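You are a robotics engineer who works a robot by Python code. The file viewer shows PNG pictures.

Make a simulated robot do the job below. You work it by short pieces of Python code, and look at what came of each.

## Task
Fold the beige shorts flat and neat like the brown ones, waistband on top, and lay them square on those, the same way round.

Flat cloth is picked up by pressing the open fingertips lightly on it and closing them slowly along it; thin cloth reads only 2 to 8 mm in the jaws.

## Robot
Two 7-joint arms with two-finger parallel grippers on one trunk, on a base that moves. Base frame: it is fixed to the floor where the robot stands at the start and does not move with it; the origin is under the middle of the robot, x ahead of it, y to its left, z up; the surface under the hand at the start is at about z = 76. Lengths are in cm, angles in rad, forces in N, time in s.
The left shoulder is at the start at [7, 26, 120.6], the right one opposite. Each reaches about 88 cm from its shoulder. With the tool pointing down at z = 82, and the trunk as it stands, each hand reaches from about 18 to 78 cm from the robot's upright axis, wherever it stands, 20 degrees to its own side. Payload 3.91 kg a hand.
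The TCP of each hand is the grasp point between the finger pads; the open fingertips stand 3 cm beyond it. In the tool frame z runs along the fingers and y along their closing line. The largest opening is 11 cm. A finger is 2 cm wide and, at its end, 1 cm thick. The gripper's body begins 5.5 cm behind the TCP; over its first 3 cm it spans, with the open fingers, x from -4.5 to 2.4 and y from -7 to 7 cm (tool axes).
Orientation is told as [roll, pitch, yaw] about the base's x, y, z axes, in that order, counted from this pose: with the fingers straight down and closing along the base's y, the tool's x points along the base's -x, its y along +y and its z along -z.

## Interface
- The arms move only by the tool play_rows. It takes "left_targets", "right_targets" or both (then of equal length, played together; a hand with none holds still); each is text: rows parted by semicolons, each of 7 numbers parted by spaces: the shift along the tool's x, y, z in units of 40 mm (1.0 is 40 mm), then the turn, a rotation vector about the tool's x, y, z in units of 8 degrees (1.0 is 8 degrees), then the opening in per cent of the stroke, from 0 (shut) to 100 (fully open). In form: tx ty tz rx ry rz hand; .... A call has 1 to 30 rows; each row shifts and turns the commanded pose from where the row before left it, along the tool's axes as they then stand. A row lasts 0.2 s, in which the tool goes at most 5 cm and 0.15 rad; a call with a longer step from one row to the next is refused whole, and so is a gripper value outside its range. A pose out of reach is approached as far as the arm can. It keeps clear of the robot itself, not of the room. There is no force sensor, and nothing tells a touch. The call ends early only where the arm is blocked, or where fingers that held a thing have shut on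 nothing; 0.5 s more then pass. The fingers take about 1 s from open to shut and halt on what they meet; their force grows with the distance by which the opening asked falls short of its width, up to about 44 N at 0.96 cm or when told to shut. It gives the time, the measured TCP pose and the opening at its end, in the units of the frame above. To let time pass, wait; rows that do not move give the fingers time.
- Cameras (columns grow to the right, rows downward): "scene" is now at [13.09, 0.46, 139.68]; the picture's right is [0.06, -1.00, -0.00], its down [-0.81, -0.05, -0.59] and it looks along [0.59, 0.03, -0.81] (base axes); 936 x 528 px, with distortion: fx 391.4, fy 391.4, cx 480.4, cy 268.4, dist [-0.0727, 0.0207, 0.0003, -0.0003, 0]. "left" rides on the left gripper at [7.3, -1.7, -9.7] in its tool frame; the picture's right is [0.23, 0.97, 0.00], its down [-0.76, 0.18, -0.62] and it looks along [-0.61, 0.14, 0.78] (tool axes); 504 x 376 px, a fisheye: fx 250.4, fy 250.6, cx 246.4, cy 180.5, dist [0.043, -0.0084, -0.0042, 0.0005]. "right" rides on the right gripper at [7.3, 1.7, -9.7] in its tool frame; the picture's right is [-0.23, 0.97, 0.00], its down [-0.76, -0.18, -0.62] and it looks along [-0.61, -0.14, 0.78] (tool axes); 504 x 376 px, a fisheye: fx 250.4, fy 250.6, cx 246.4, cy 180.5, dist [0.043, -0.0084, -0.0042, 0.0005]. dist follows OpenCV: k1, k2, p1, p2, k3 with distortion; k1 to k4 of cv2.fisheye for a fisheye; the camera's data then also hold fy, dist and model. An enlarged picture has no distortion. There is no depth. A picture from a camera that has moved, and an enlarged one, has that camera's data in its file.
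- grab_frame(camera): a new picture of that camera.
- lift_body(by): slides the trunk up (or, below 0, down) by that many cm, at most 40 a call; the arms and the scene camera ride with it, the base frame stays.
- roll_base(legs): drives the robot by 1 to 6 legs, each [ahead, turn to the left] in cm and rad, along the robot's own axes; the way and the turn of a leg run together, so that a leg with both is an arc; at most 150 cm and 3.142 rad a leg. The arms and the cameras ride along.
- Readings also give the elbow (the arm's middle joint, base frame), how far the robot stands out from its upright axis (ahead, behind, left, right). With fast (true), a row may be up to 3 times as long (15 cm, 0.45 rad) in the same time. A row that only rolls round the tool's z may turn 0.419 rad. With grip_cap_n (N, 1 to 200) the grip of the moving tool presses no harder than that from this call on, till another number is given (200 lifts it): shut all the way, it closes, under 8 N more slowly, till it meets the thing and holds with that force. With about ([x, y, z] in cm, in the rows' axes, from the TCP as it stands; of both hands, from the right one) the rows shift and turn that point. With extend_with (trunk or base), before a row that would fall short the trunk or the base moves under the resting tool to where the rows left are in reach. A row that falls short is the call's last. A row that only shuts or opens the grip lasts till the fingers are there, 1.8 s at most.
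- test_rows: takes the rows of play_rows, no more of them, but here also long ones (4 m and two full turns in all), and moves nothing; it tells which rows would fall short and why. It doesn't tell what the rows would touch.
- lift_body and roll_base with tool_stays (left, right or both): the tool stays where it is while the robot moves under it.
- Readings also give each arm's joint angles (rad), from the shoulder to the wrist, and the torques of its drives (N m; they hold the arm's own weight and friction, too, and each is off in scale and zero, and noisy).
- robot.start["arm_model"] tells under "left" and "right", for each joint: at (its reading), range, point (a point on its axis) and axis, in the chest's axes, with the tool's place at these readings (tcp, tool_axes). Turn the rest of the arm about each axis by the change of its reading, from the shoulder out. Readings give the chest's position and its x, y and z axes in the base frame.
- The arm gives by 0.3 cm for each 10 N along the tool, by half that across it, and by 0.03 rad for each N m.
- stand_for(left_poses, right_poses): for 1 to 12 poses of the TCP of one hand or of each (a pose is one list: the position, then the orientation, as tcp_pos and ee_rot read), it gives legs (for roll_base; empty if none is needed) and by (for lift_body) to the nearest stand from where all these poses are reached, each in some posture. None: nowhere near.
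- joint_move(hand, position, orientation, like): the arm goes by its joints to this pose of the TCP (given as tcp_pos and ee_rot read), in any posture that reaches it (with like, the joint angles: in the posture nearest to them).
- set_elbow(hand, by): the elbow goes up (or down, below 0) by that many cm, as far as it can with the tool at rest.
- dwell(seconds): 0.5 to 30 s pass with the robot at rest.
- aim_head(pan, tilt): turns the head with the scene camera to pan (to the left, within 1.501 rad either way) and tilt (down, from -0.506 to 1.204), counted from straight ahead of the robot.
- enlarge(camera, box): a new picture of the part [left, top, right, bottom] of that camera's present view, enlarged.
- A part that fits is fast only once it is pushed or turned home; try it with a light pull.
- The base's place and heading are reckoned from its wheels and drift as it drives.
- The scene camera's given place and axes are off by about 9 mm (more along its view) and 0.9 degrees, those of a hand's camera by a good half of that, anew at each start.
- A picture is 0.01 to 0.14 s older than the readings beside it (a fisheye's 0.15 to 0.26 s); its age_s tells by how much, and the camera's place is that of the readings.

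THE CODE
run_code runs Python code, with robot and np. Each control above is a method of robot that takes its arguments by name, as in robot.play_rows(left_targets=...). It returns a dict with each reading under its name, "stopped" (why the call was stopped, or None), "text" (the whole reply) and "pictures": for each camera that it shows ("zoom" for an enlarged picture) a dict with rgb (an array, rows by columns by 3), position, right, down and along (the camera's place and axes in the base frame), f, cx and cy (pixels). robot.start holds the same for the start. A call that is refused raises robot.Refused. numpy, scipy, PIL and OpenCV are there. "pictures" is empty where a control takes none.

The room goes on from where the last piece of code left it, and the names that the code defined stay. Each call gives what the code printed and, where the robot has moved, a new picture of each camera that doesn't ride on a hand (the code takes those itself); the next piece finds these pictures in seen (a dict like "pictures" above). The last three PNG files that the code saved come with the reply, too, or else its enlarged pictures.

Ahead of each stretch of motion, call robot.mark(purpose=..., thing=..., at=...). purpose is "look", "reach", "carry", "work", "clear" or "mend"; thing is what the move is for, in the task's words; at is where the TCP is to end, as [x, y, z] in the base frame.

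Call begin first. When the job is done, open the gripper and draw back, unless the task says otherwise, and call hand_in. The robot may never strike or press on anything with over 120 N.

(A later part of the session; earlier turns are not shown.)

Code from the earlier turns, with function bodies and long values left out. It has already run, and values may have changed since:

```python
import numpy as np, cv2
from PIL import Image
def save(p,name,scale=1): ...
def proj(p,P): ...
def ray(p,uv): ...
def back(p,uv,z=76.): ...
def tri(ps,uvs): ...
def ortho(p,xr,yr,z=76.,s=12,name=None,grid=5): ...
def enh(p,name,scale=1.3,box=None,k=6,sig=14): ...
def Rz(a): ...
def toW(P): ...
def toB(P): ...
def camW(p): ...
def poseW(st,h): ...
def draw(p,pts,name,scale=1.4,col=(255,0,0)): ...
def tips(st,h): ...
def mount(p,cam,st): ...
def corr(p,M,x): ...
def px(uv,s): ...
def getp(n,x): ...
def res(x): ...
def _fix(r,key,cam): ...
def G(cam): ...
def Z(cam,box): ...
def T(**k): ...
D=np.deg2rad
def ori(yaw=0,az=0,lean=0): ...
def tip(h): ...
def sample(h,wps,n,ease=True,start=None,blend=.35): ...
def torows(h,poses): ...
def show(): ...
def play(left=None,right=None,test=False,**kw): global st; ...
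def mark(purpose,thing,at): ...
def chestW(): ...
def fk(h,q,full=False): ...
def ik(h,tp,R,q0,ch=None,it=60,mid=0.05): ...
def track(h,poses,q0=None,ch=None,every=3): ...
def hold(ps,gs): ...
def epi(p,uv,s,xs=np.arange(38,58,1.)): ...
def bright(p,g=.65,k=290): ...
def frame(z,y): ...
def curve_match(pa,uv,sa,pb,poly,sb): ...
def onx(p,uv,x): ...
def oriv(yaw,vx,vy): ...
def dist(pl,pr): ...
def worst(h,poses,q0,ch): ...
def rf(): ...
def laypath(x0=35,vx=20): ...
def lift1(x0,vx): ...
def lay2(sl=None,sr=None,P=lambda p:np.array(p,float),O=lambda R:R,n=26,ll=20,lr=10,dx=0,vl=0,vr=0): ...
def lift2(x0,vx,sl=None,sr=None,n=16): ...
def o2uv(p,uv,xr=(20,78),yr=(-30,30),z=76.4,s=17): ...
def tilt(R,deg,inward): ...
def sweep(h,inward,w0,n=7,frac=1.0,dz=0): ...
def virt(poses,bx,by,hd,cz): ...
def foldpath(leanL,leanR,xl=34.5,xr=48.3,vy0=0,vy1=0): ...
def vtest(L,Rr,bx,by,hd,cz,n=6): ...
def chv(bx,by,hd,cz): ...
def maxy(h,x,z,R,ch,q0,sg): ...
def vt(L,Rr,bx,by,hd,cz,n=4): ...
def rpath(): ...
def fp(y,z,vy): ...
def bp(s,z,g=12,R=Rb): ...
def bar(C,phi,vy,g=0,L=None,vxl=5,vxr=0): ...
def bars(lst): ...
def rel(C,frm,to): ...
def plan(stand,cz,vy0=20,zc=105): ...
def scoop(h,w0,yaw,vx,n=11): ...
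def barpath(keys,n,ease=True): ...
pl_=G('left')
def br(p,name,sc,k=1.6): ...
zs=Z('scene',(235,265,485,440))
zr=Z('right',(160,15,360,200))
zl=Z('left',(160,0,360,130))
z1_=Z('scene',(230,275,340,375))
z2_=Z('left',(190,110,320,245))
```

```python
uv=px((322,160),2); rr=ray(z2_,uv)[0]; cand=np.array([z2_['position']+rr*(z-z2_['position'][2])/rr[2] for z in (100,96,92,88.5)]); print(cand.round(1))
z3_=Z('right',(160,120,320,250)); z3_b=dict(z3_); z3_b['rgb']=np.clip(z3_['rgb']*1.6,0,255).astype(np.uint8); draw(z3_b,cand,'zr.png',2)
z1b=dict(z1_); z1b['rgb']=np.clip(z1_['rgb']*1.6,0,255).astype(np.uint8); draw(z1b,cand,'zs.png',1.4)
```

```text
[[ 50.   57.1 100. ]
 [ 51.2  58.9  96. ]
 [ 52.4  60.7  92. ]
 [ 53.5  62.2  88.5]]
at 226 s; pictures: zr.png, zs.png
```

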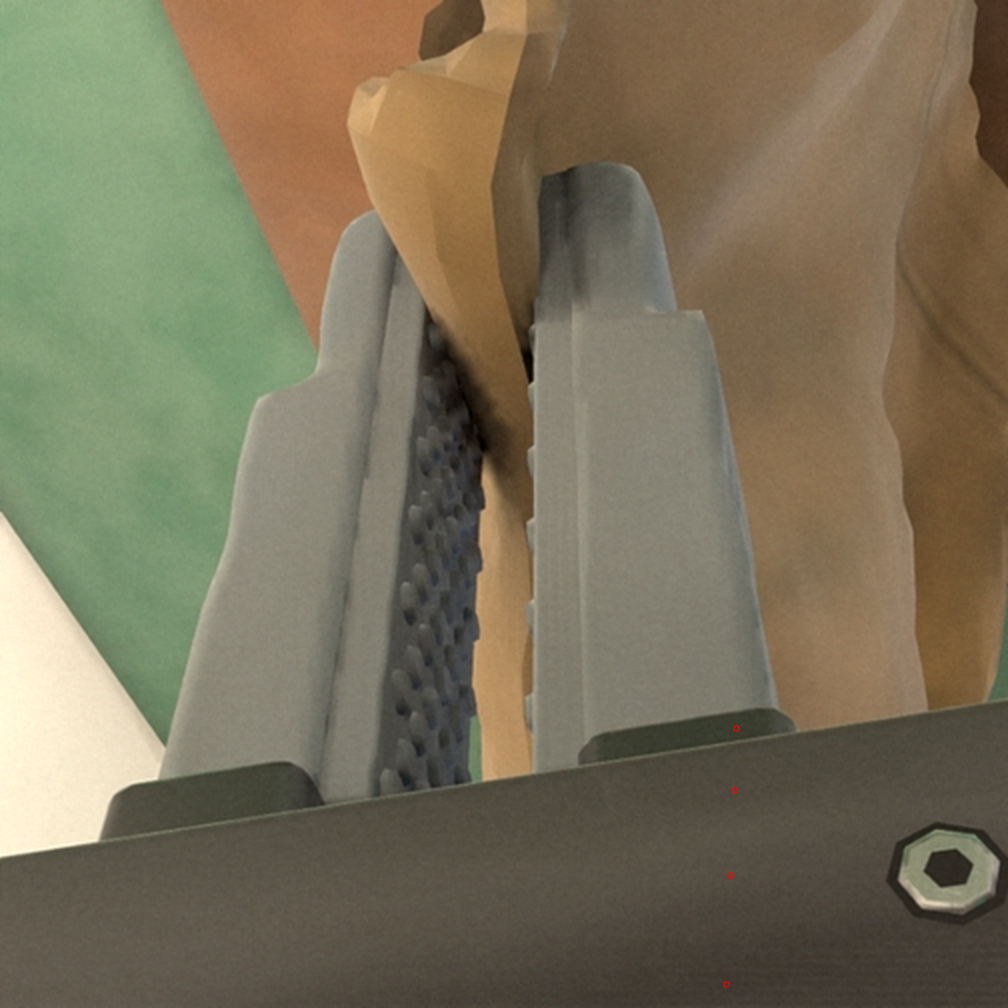

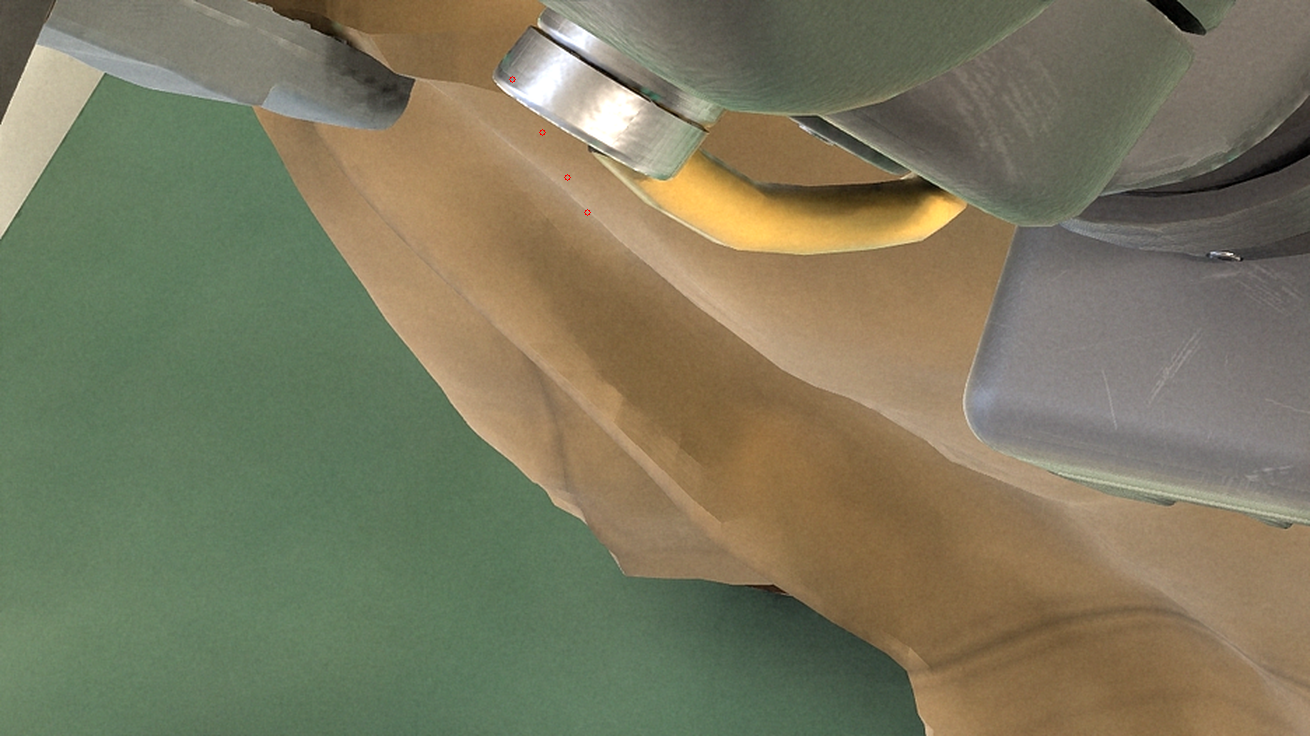

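```python
tl,Rl=tip('left'); tr,Rr=tip('right'); C=(tl+tr)/2; ph=np.rad2deg(np.arctan2(*(tr-tl)[[1,0]])); print(C,ph)
k1=[(*C,ph,18,3,0),(44.9,47.6,101.8,-93.3,17,3,0),(45.2,47.7,99.6,-93.3,16,3,0),(48.2,47.6,95.6,-93.3,12,3,0),(51.6,47.5,92.6,-93.3,8,3,0)]
k2=[k1[-1],(56,47.3,89,-93.3,2,3,0),(60,47.1,85,-93.3,-5,2,0),(63,46.9,81.5,-93.3,-10,2,0),(64.1,46.85,79.9,-93.3,-12,2,0)]
L1,R1=barpath(k1,16); L2,R2=barpath(k2,13)
r=play(L1+L2,R1+R2,test=True)
```

```text
[ 46.57   45.941 105.002] -95.07096175553889
left rows 29 max step [1.882 0.041]
right rows 29 max step [1.882 0.04 ]
every row is in reach
at 226 s; pictures: scene
```

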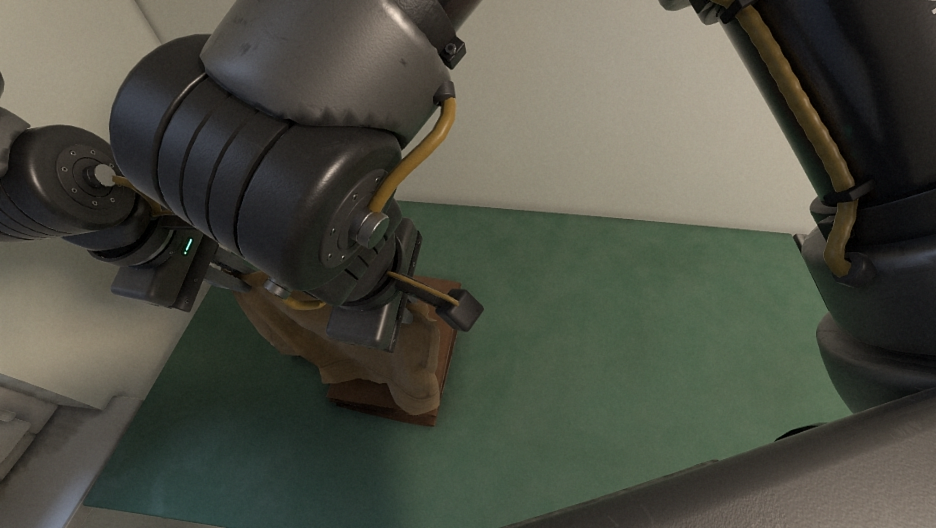

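```python
mark('carry','folded beige shorts',(63.5,36.8,82.8))
play(L1,R1)
ps=G('scene'); zs=Z('scene',(235,265,485,440)); br(zs,'zs.png',1.6,1.4)
pl_=G('left'); pr_=G('right'); br(pl_,'l.png',2,1.3); br(pr_,'r.png',2,1.3)
```

```text
left tip [52.21 57.56 92.59] z [ 0.14 -0.06 -0.99] y [-0.99  0.06 -0.14] w 0.66 q [1.766, 0.52, -2.002, 1.969, -1.077, -0.059, -2.131] tq [21.36, -0.74, 6.83, -2.25, 0.18, -0.1, -0.17]
right tip [50.96 37.44 92.56] z [ 0.14 -0.01 -0.99] y [-0.99  0.06 -0.14] w 0.82 q [1.873, -0.143, -2.059, 1.93, -1.08, 0.01, 2.431] tq [13.57, 4.79, 6.67, -1.4, -0.4, -0.08, 0.06]
t 229.5 chest [ 11.2  23.3 125. ] stopped None
at 230 s; pictures: scene, zs.png, l.png, r.png
```

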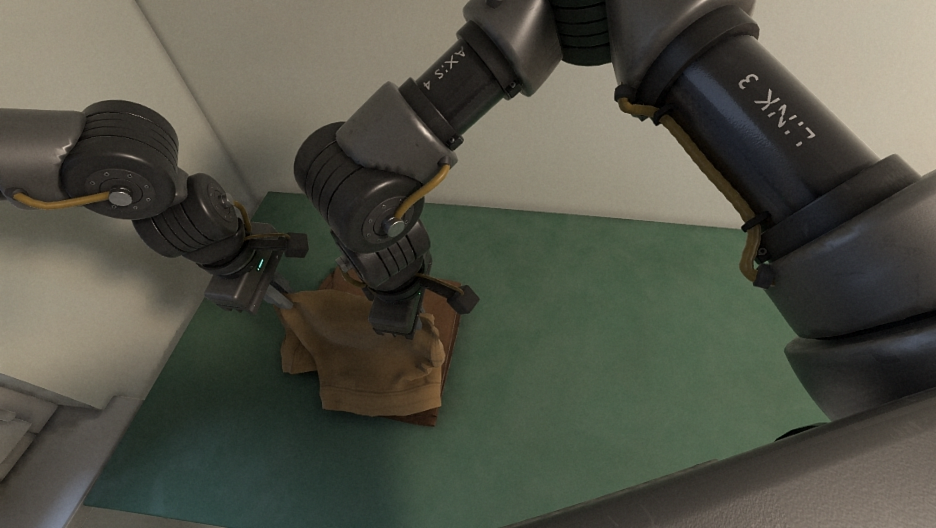

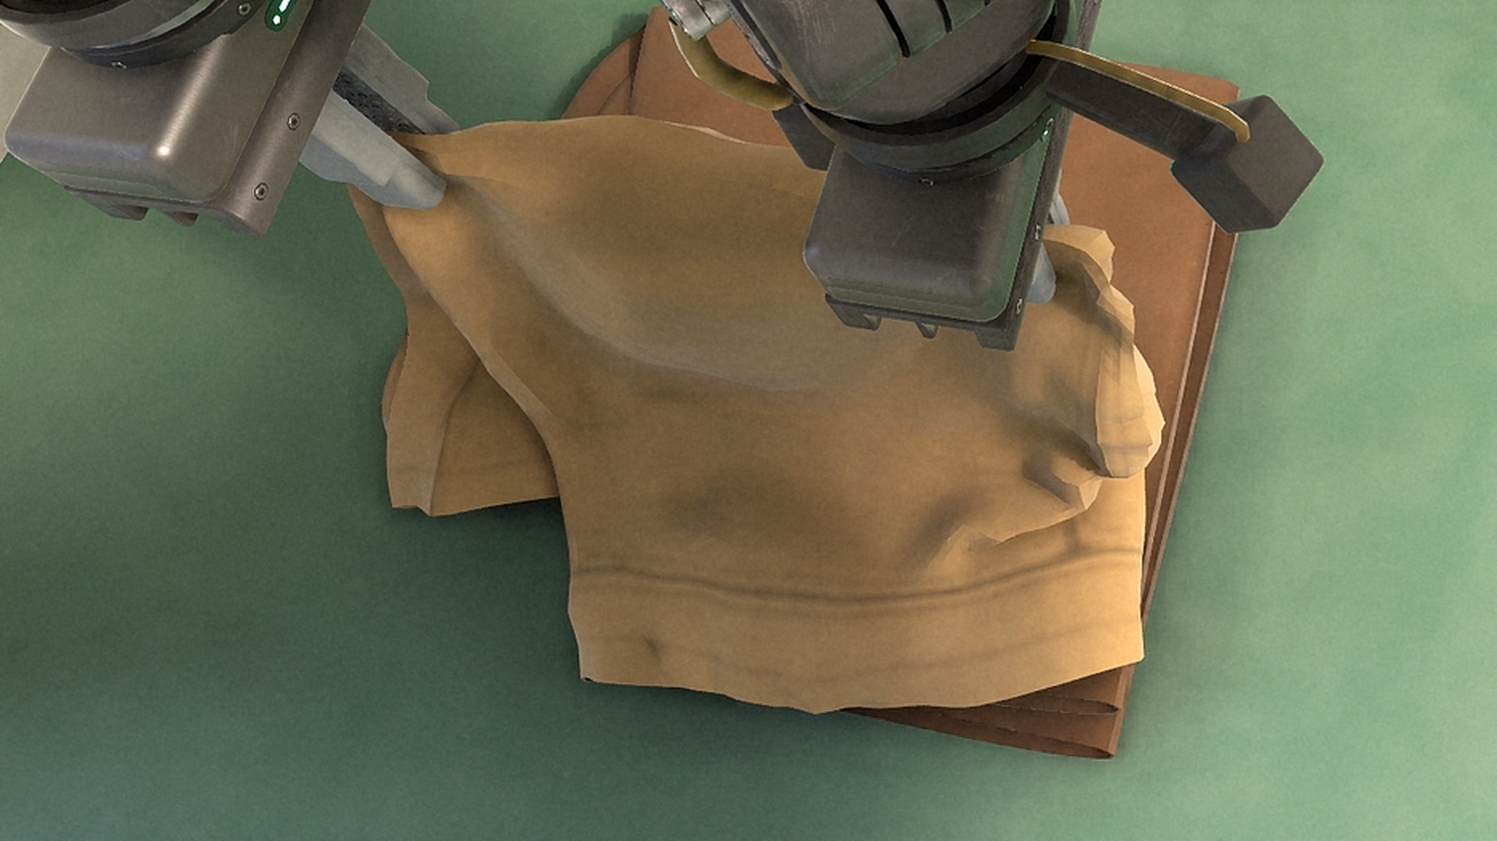

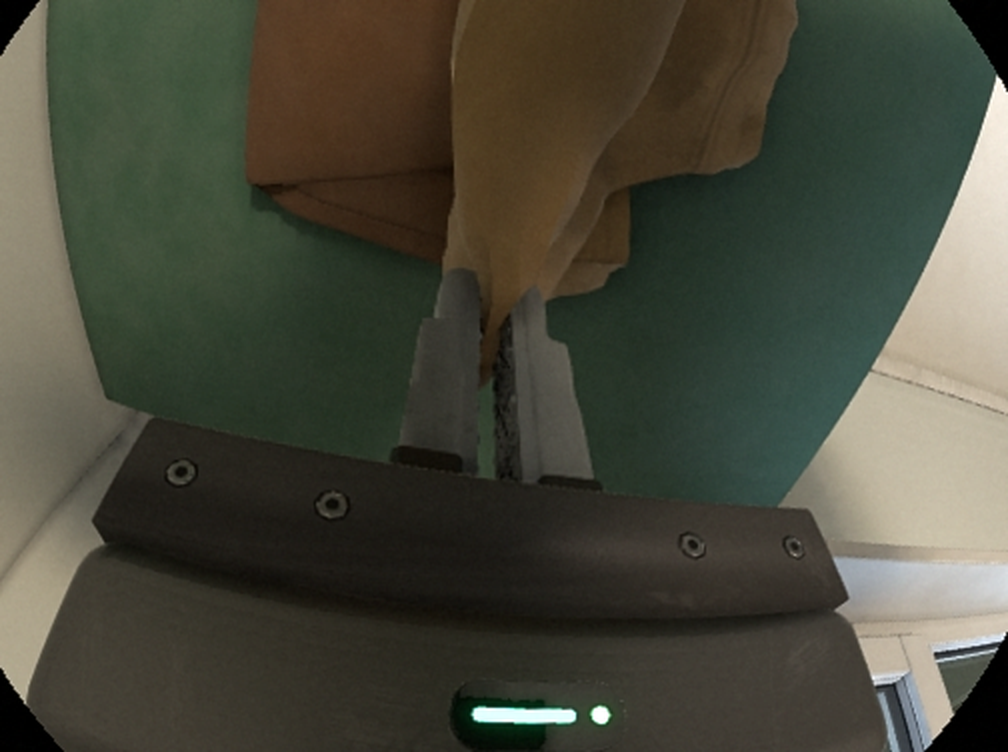

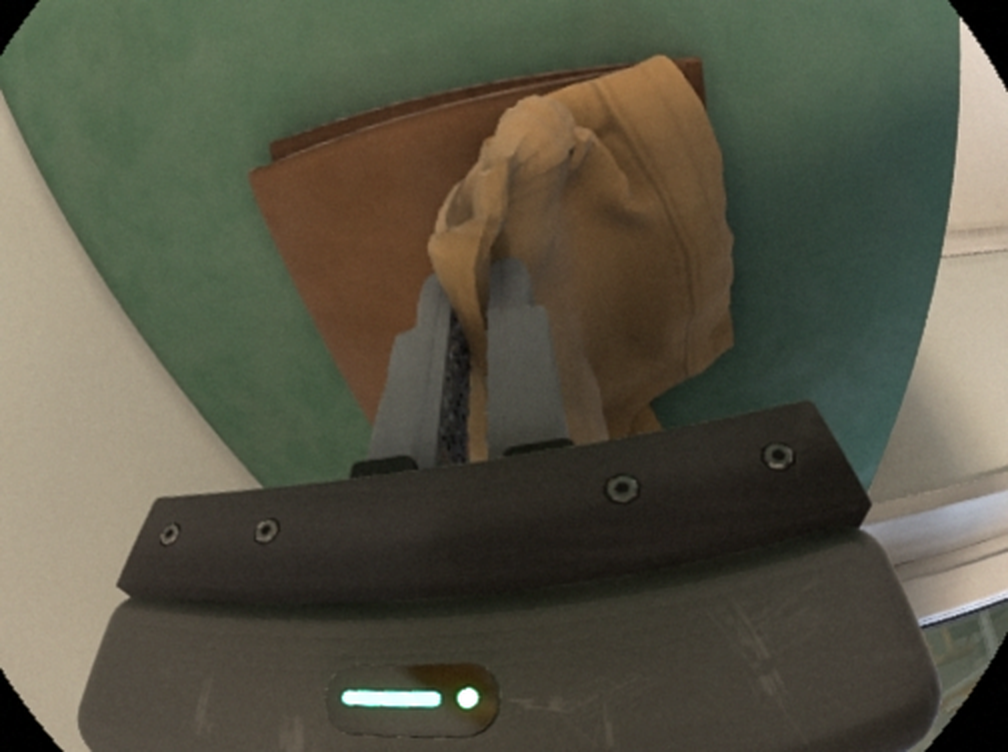

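```python
print('waist L',tri([pr_,zs],[px((733,345),2),px((584,680),1.6)]),tri([pl_,zs],[px((758,156),2),px((584,680),1.6)]))
print('waist R',tri([pr_,zs],[px((664,56),2),px((1143,657),1.6)]))
print('waist mid',tri([pr_,zs],[px((733,240),2),px((817,712),1.6)]))
print('hem seam',tri([pl_,zs],[px((629,264),2),px((433,515),1.6)]))
im=ortho(zs,(34,74),(28,68),z=79,s=20,grid=5); im=np.clip(im*1.4,0,255).astype(np.uint8)
BR=np.array([(41.5,34.5),(42.6,53.25),(46.7,53.3),(49.7,54.8),(49.7,62.3),(65.5,60.3),(69,59.85),(67.5,33.5)])
cv2.polylines(im,[np.int32(np.c_[(68-BR[:,1])*20,(74-BR[:,0])*20])],True,(255,0,0),1); Image.fromarray(im).save('o.png')
```

```text
waist L (array([40.242, 52.612, 78.882]), [0.11, 0.11]) (array([40.228, 52.333, 79.472]), [0.14, 0.14])
waist R (array([42.8  , 33.595, 79.679]), [0.08, 0.08])
waist mid (array([40.092, 44.477, 79.006]), [0.09, 0.09])
hem seam (array([45.343, 60.051, 79.281]), [0.09, 0.09])
at 230 s; pictures: o.png
```

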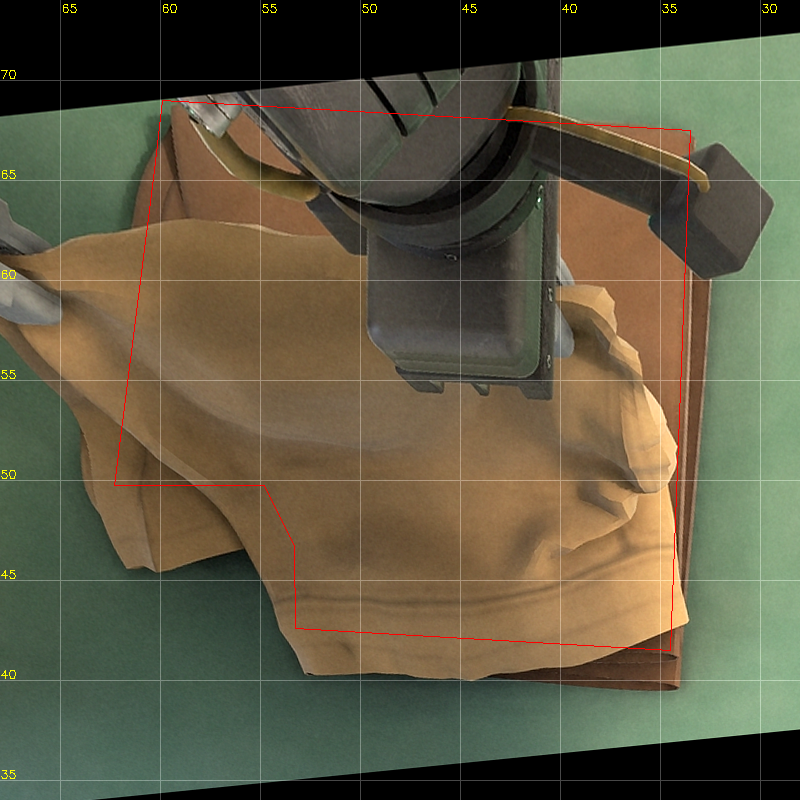

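```python
k2=[k1[-1],(56.5,47.3,89,-93.3,2,3,0),(60.5,47.1,85,-93.3,-5,2,0),(63.2,46.95,81.8,-93.3,-10,2,0)]
L2,R2=barpath(k2,11)
r=play(L2,R2,test=True)
if 'every row' in r['text']:
    play(L2,R2)
    ps=G('scene'); zs=Z('scene',(255,255,485,440)); br(zs,'zs.png',1.6,1.4)
    pl_=G('left'); pr_=G('right'); br(pl_,'l.png',2,1.3); br(pr_,'r.png',2,1.3)
```

```text
left rows 11 max step [1.864 0.04 ]
right rows 11 max step [1.865 0.04 ]
every row is in reach
left tip [63.72 57.15 81.85] z [-0.17 -0.02 -0.98] y [-0.98  0.06  0.17] w 0.66 q [1.506, -0.065, -2.307, 0.73, -1.136, 0.588, -2.655] tq [25.33, -0.43, 3.01, -4.68, -0.32, 0.19, -0.3]
right tip [62.61 36.87 81.89] z [-0.17  0.01 -0.98] y [-0.98  0.05  0.18] w 0.82 q [1.588, -0.012, -2.215, 1.257, -0.925, 0.377, 1.738] tq [15.81, 2.08, 5.54, -1.74, -0.09, 0.13, 0.05]
t 232.5 chest [ 11.1  23.3 124.8] stopped None
at 233 s; pictures: scene, zs.png, l.png, r.png
```

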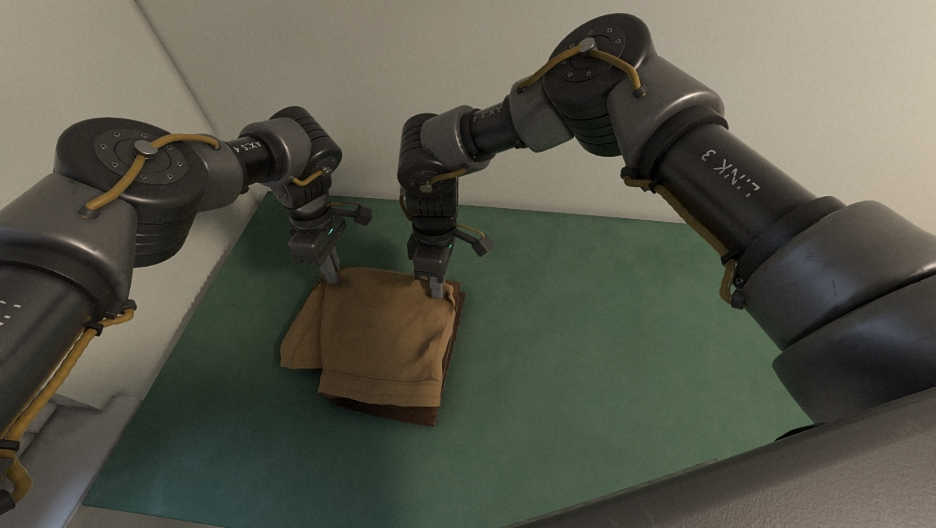

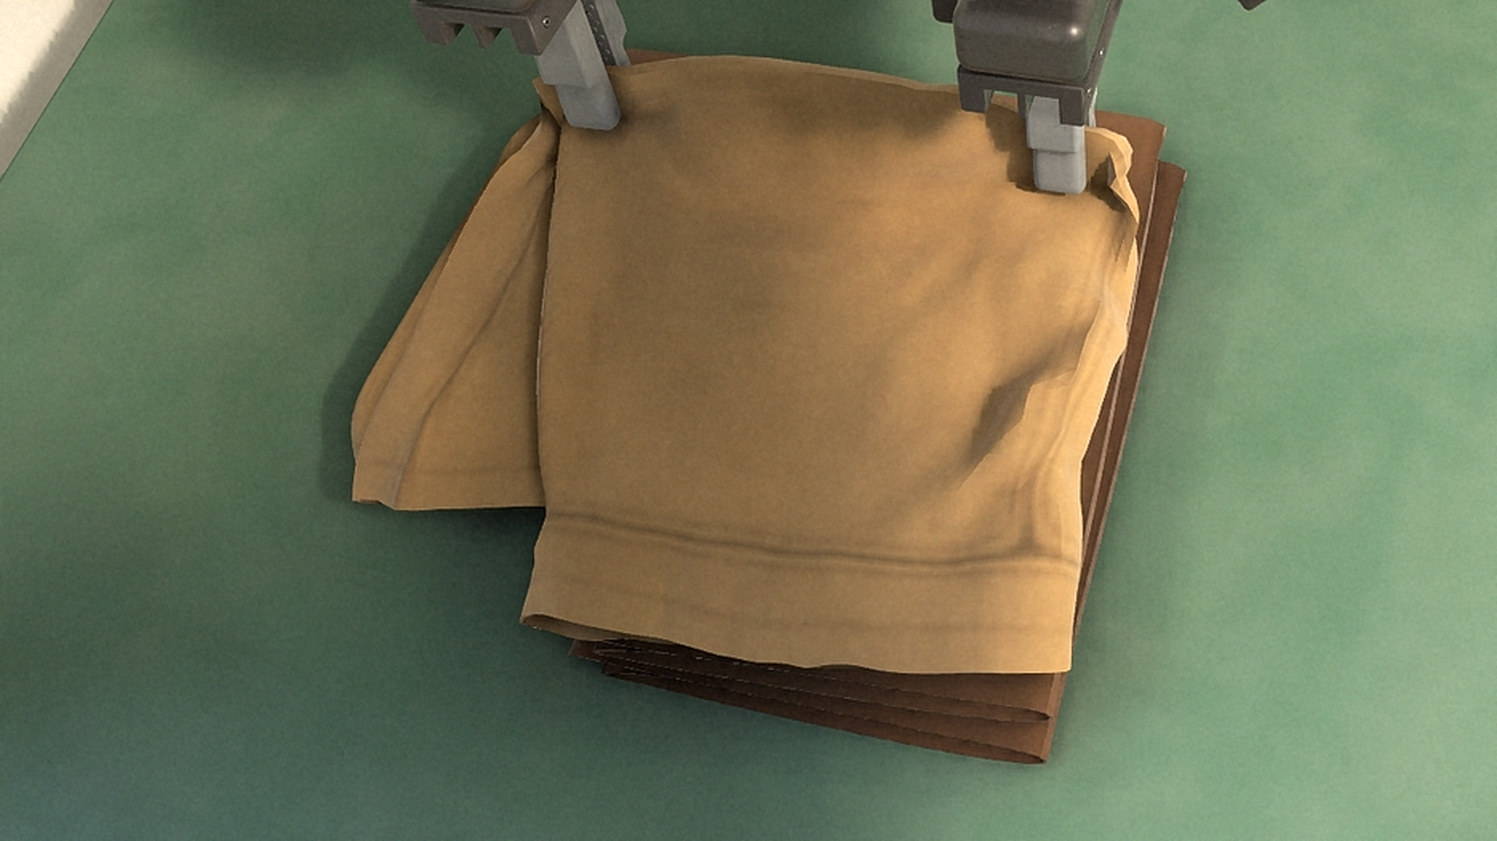

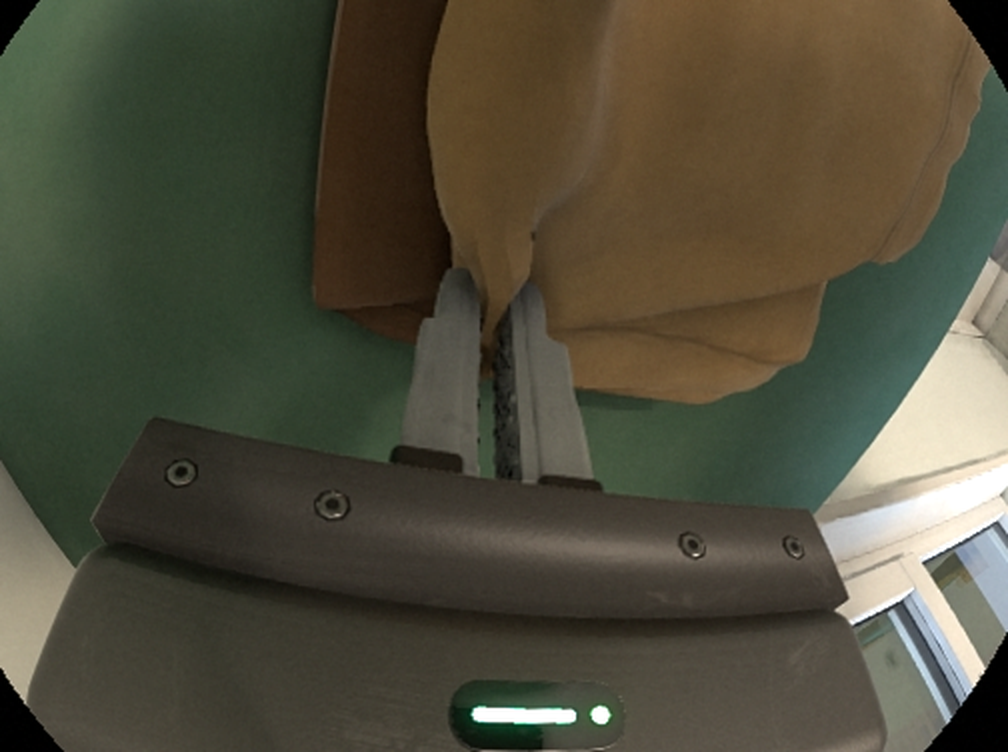

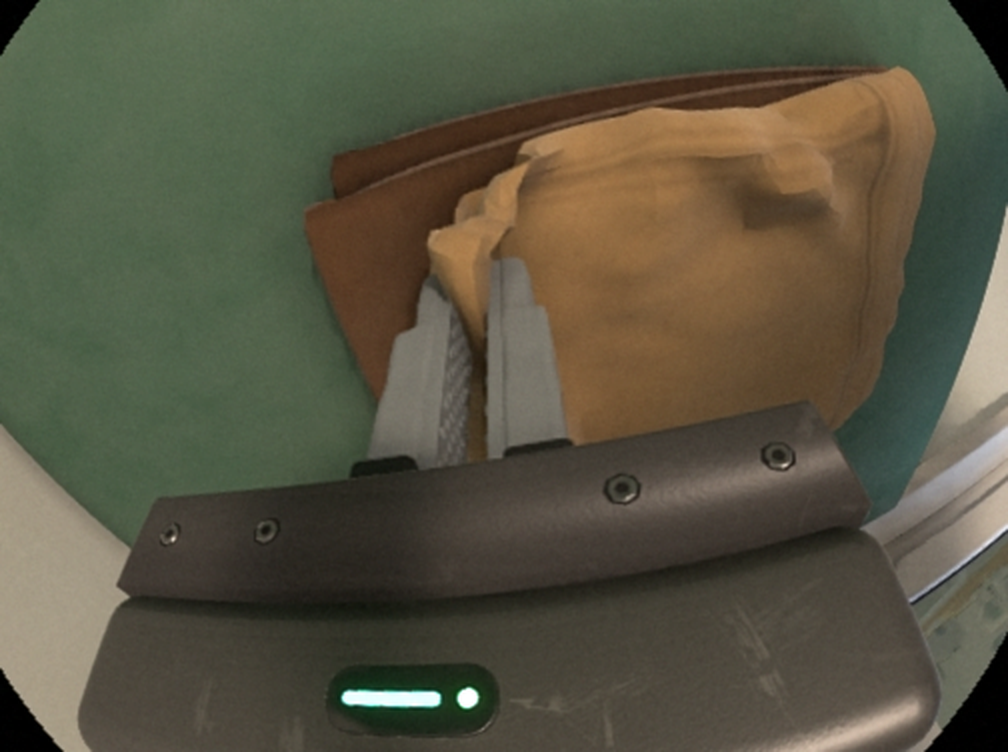

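```python
print('waist L',tri([pl_,zs],[px((893,262),2),px((521,621),1.6)]))
print('waist R',tri([pr_,zs],[px((900,68),2),px((1070,668),1.6)]))
print('hem seam',tri([pl_,zs],[px((805,358),2),px((397,509),1.6)]),'hump',tri([pr_,zs],[px((770,188),2),px((1030,383),1.6)]))
def ovl(p,name,z=79.5,k=1.4):
    im=ortho(p,(34,74),(28,68),z=z,s=22,grid=5); im=np.clip(im*k,0,255).astype(np.uint8)
    cv2.polylines(im,[np.int32(np.c_[(68-BR[:,1])*22,(74-BR[:,0])*22])],True,(255,0,0),1); Image.fromarray(im).save(name)
ovl(zs,'o.png')
print('brown now',back(zs,px((1046,762),1.6),76.4).round(1),back(pr_,px((305,210),2),78.65).round(1),back(pl_,px((315,303),2),78.6).round(1))
```

```text
waist L (array([42.55 , 54.165, 79.294]), [0.0, 0.0])
waist R (array([42.852, 33.726, 79.399]), [0.02, 0.02])
hem seam (array([46.141, 60.21 , 79.634]), [0.01, 0.01]) hump (array([52.604, 36.504, 82.005]), [0.15, 0.15])
brown now [[40.3 34.4 76.4]] [[67.2 33.3 78.6]] [[69.2 59.3 78.6]]
at 233 s; pictures: o.png
```

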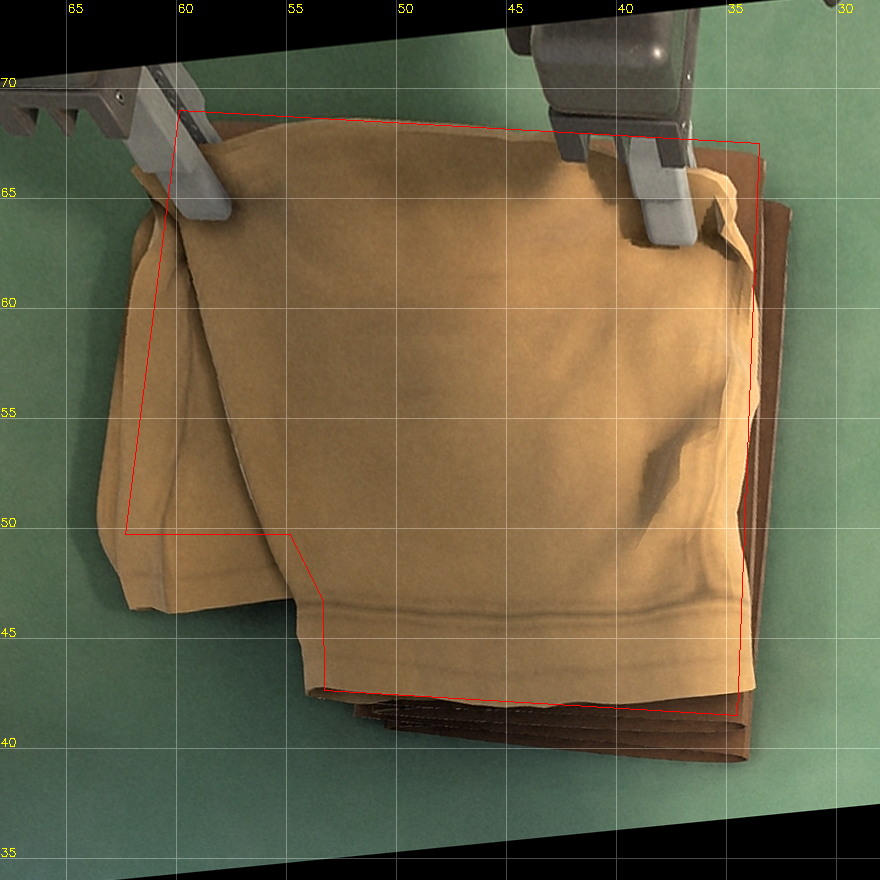

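```python
tl,Rl=tip('left'); tr,Rr=tip('right'); C=(tl+tr)/2
L3,R3=barpath([(*C,-93.2,-10,2,0),(63.6,46.9,80.7,-93.4,-12,2,0),(63.8,46.85,79.9,-93.5,-13,2,0)],5)
ex=np.array([np.cos(D(-3.5)),np.sin(D(-3.5)),0]); C1=np.array([63.8,46.85,79.9])
for g in (12,20,28,36,42):
    w=g*.11; u=(g-8)/34; a,b=bar(C1+ex*max(0,w-.8)/2+[0,0,.15*u],-93.5,-13+7*u,g,vxl=2,vxr=0); L3.append(a); R3.append(b)
C2=C1+ex*1.9
L4=sample('left',[(bar(C2+[.2,0,3.5],-93.5,-2,vxl=2)[0][0],bar(C2,-93.5,-2,vxl=2)[0][1],45),((65.5,60,89),Rz(D(-93.5))@oriv(-180,6,4),45)],8,start=L3[-1])
R4=sample('right',[(bar(C2+[.2,0,3.5],-93.5,-2)[1][0],bar(C2,-93.5,-2)[1][1],45),((63,32,88),Rz(D(-93.5))@oriv(180,-6,2),45)],8,start=R3[-1])
r=play(L3+L4,R3+R4,test=True)
if 'every row' in r['text']:
    play(L3,R3)
    mark('clear','folded beige shorts',(63,32,91))
    play(L4,R4)
    ps=G('scene'); zs=Z('scene',(255,255,485,440)); br(zs,'zs.png',1.6,1.4)
    pl_=G('left'); pr_=G('right'); br(pl_,'l.png',2,1.3); br(pr_,'r.png',2,1.3)
```

```text
left rows 18 max step [1.684 0.034]
right rows 18 max step [1.78  0.035]
left hand would fall short: row 4 (row 4: joint 3 at its end (1 is at the shoulder); short by 0.4 cm and 0.017 rad; another posture of the arm reaches the last pose; with extend_with the robot looks for a place from which the rows are in reach)
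at 233 s; pictures: scene
```

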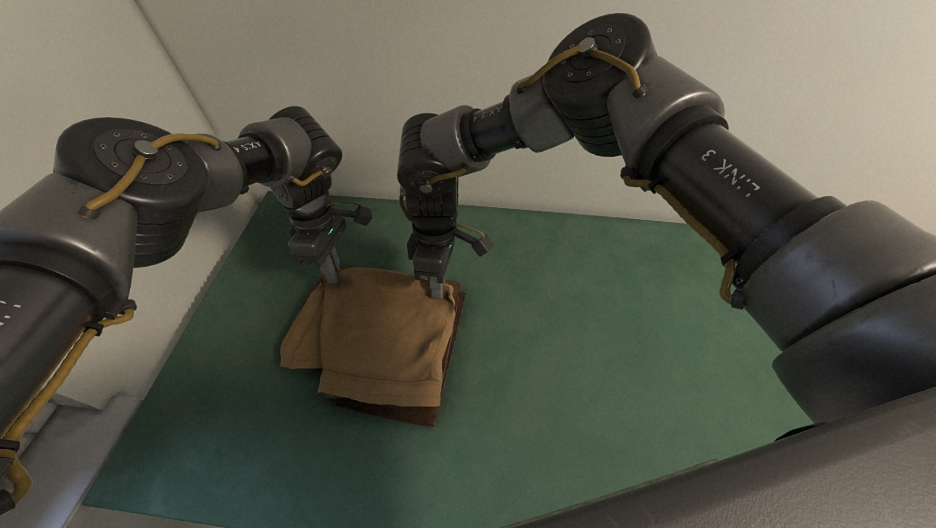

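```python
L3,R3=barpath([(*C,-93.2,-10,2,0),(63.6,46.9,80.7,-93.4,-9.5,2,0),(63.8,46.85,79.9,-93.5,-9,2,0)],5)
for g in (12,20,28,36,42):
    w=g*.11; u=(g-8)/34; a,b=bar(C1+ex*max(0,w-.8)/2+[0,0,.15*u],-93.5,-9+6*u,g,vxl=2,vxr=0); L3.append(a); R3.append(b)
L4=sample('left',[(bar(C2+[.2,0,3.5],-93.5,-2,vxl=2)[0][0],bar(C2,-93.5,-1,vxl=2)[0][1],45),((65.5,60,89),Rz(D(-93.5))@oriv(-180,6,4),45)],8,start=L3[-1])
R4=sample('right',[(bar(C2+[.2,0,3.5],-93.5,-2)[1][0],bar(C2,-93.5,-1)[1][1],45),((63,32,88),Rz(D(-93.5))@oriv(180,-6,2),45)],8,start=R3[-1])
r=play(L3+L4,R3+R4,test=True)
if 'every row' in r['text']:
    play(L3,R3)
    mark('clear','folded beige shorts',(63,32,91))
    play(L4,R4)
    ps=G('scene'); zs=Z('scene',(255,255,485,440)); br(zs,'zs.png',1.6,1.4)
    pl_=G('left'); pr_=G('right'); br(pl_,'l.png',2,1.3); br(pr_,'r.png',2,1.3)
```

```text
left rows 18 max step [1.68  0.028]
right rows 18 max step [1.776 0.029]
every row is in reach
left tip [66.34 56.86 80.03] z [-0.06 -0.03 -1.  ] y [-1.    0.06  0.05] w 4.63 q [1.475, -0.044, -2.262, 0.731, -1.035, 0.475, -2.628] tq [25.03, -1.12, 3.4, -5.23, -0.08, 0.24, -0.28]
right tip [65.14 36.69 80.07] z [-0.05 -0.   -1.  ] y [-1.    0.06  0.05] w 4.65 q [1.566, -0.031, -2.246, 1.227, -0.918, 0.26, 1.735] tq [16.37, 1.18, 5.49, -2.42, 0.03, -0.06, -0.02]
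t 235.6 chest [ 11.1  23.4 124.8] stopped None
left tip [65.44 59.92 89.  ] z [ 0.06 -0.1  -0.99] y [-1.    0.06 -0.06] w 4.94 q [1.663, 0.241, -2.086, 1.175, -1.03, 0.318, -2.55] tq [25.64, -0.82, 5.44, -3.78, 0.08, 0.31, -0.23]
right tip [62.98 31.99 88.01] z [ 0.05  0.1  -0.99] y [-1.    0.06 -0.04] w 4.95 q [1.733, 0.211, -2.128, 1.751, -0.948, -0.007, 1.922] tq [15.36, 1.19, 7.38, -1.72, 0.13, -0.04, -0.07]
t 237.6 chest [ 11.2  23.4 124.8] stopped None
at 238 s; pictures: scene, zs.png, l.png, r.png
```

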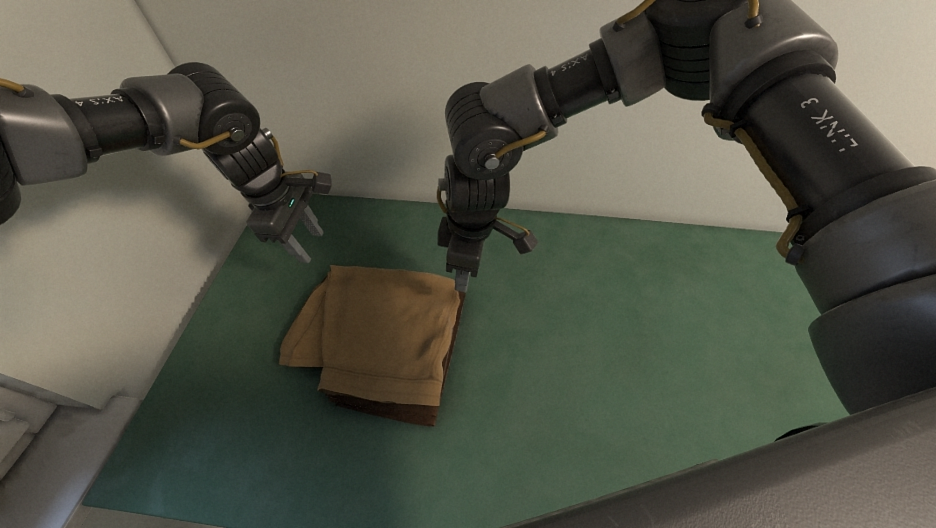

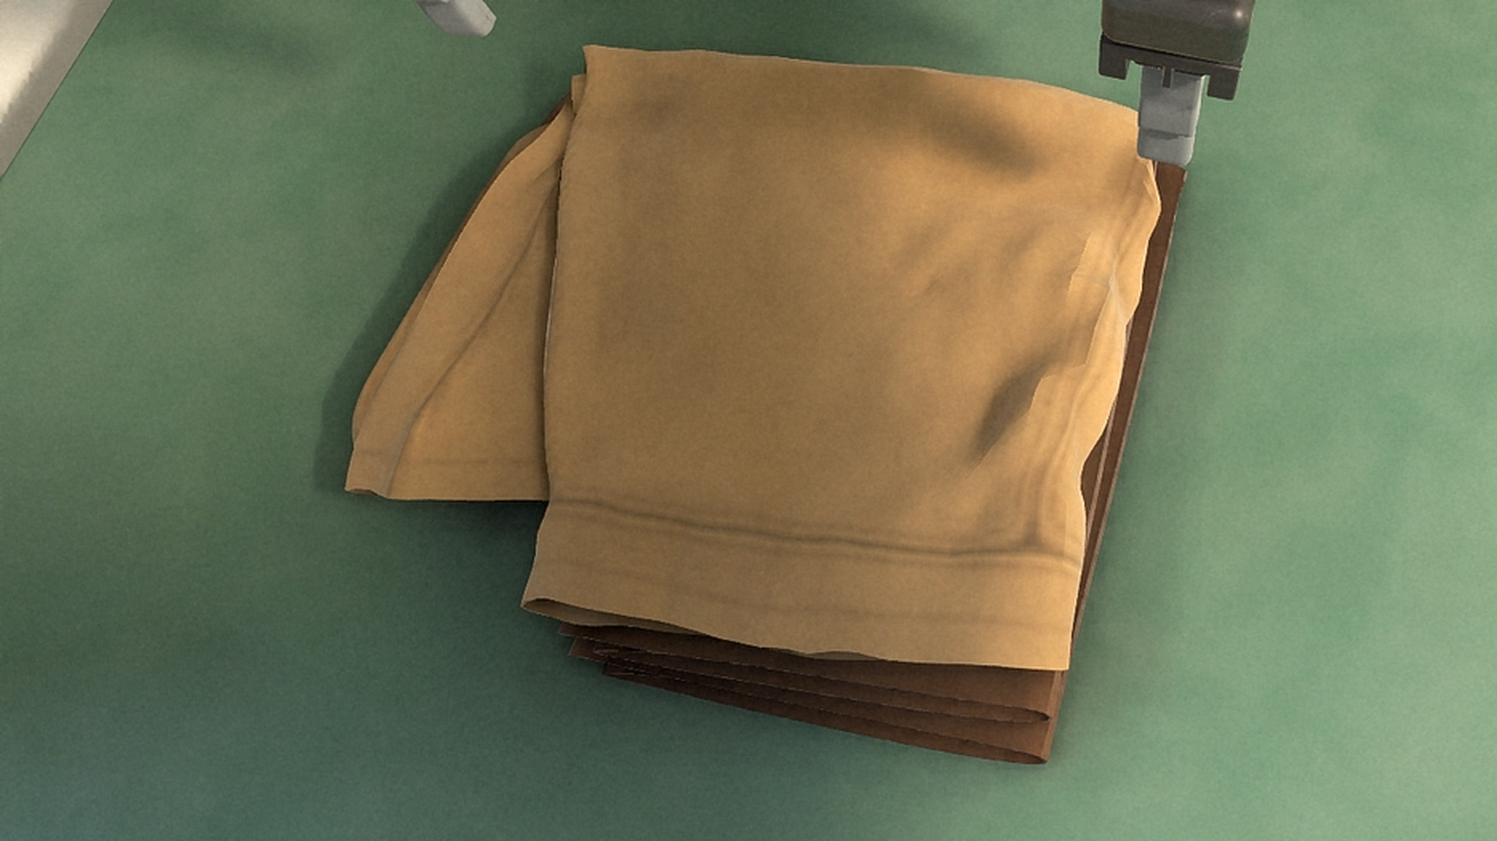

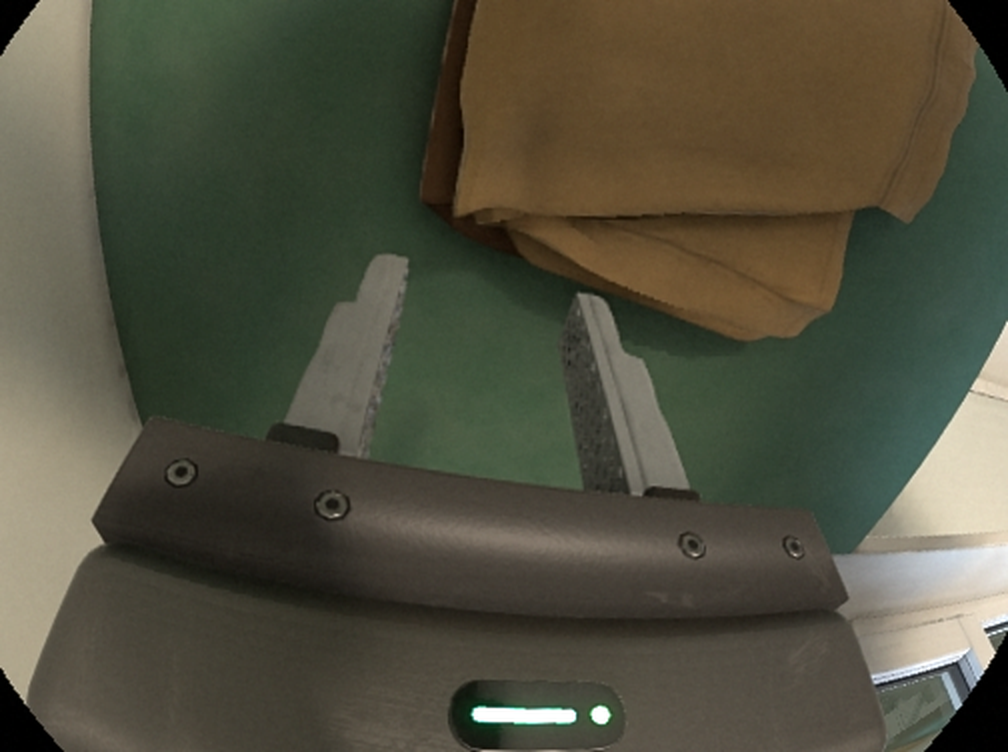

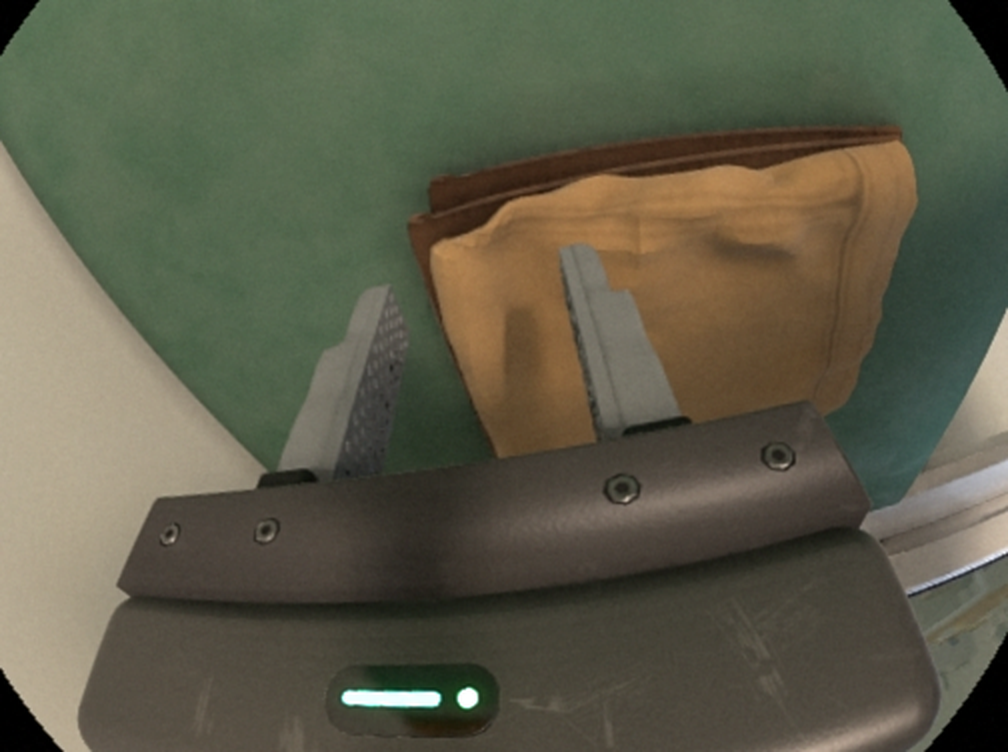

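```python
print('waist L',tri([pl_,zs],[px((910,221),2),px((521,604),1.6)]))
print('waist R',tri([pr_,zs],[px((900,141),2),px((1068,668),1.6)]))
print('fold L',tri([pl_,zs],[px((454,215),2),px((584,46),1.6)]))
print('hem seam',tri([pl_,zs],[px((832,308),2),px((388,497),1.6)]),'hem corner',tri([pl_,zs],[px((797,336),2),px((346,489),1.6)]))
print('hump',tri([pr_,zs],[px((735,238),2),px((1040,378),1.6)]))
ovl(zs,'o.png',z=80)
zr=Z('right',(280,50,470,170)); br(zr,'zr.png',2.2,1.4)
zl=Z('left',(220,80,440,190)); br(zl,'zl.png',2.2,1.4)
```

```text
waist L (array([43.032, 54.248, 79.685]), [0.04, 0.04])
waist R (array([42.765, 33.764, 79.654]), [0.01, 0.01])
fold L (array([67.365, 59.615, 80.985]), [0.06, 0.06])
hem seam (array([46.39 , 60.457, 80.099]), [0.01, 0.01]) hem corner (array([46.967, 62.972, 78.895]), [0.08, 0.08])
hump (array([52.938, 36.3  , 81.88 ]), [0.04, 0.04])
at 238 s; pictures: o.png, zr.png, zl.png
```

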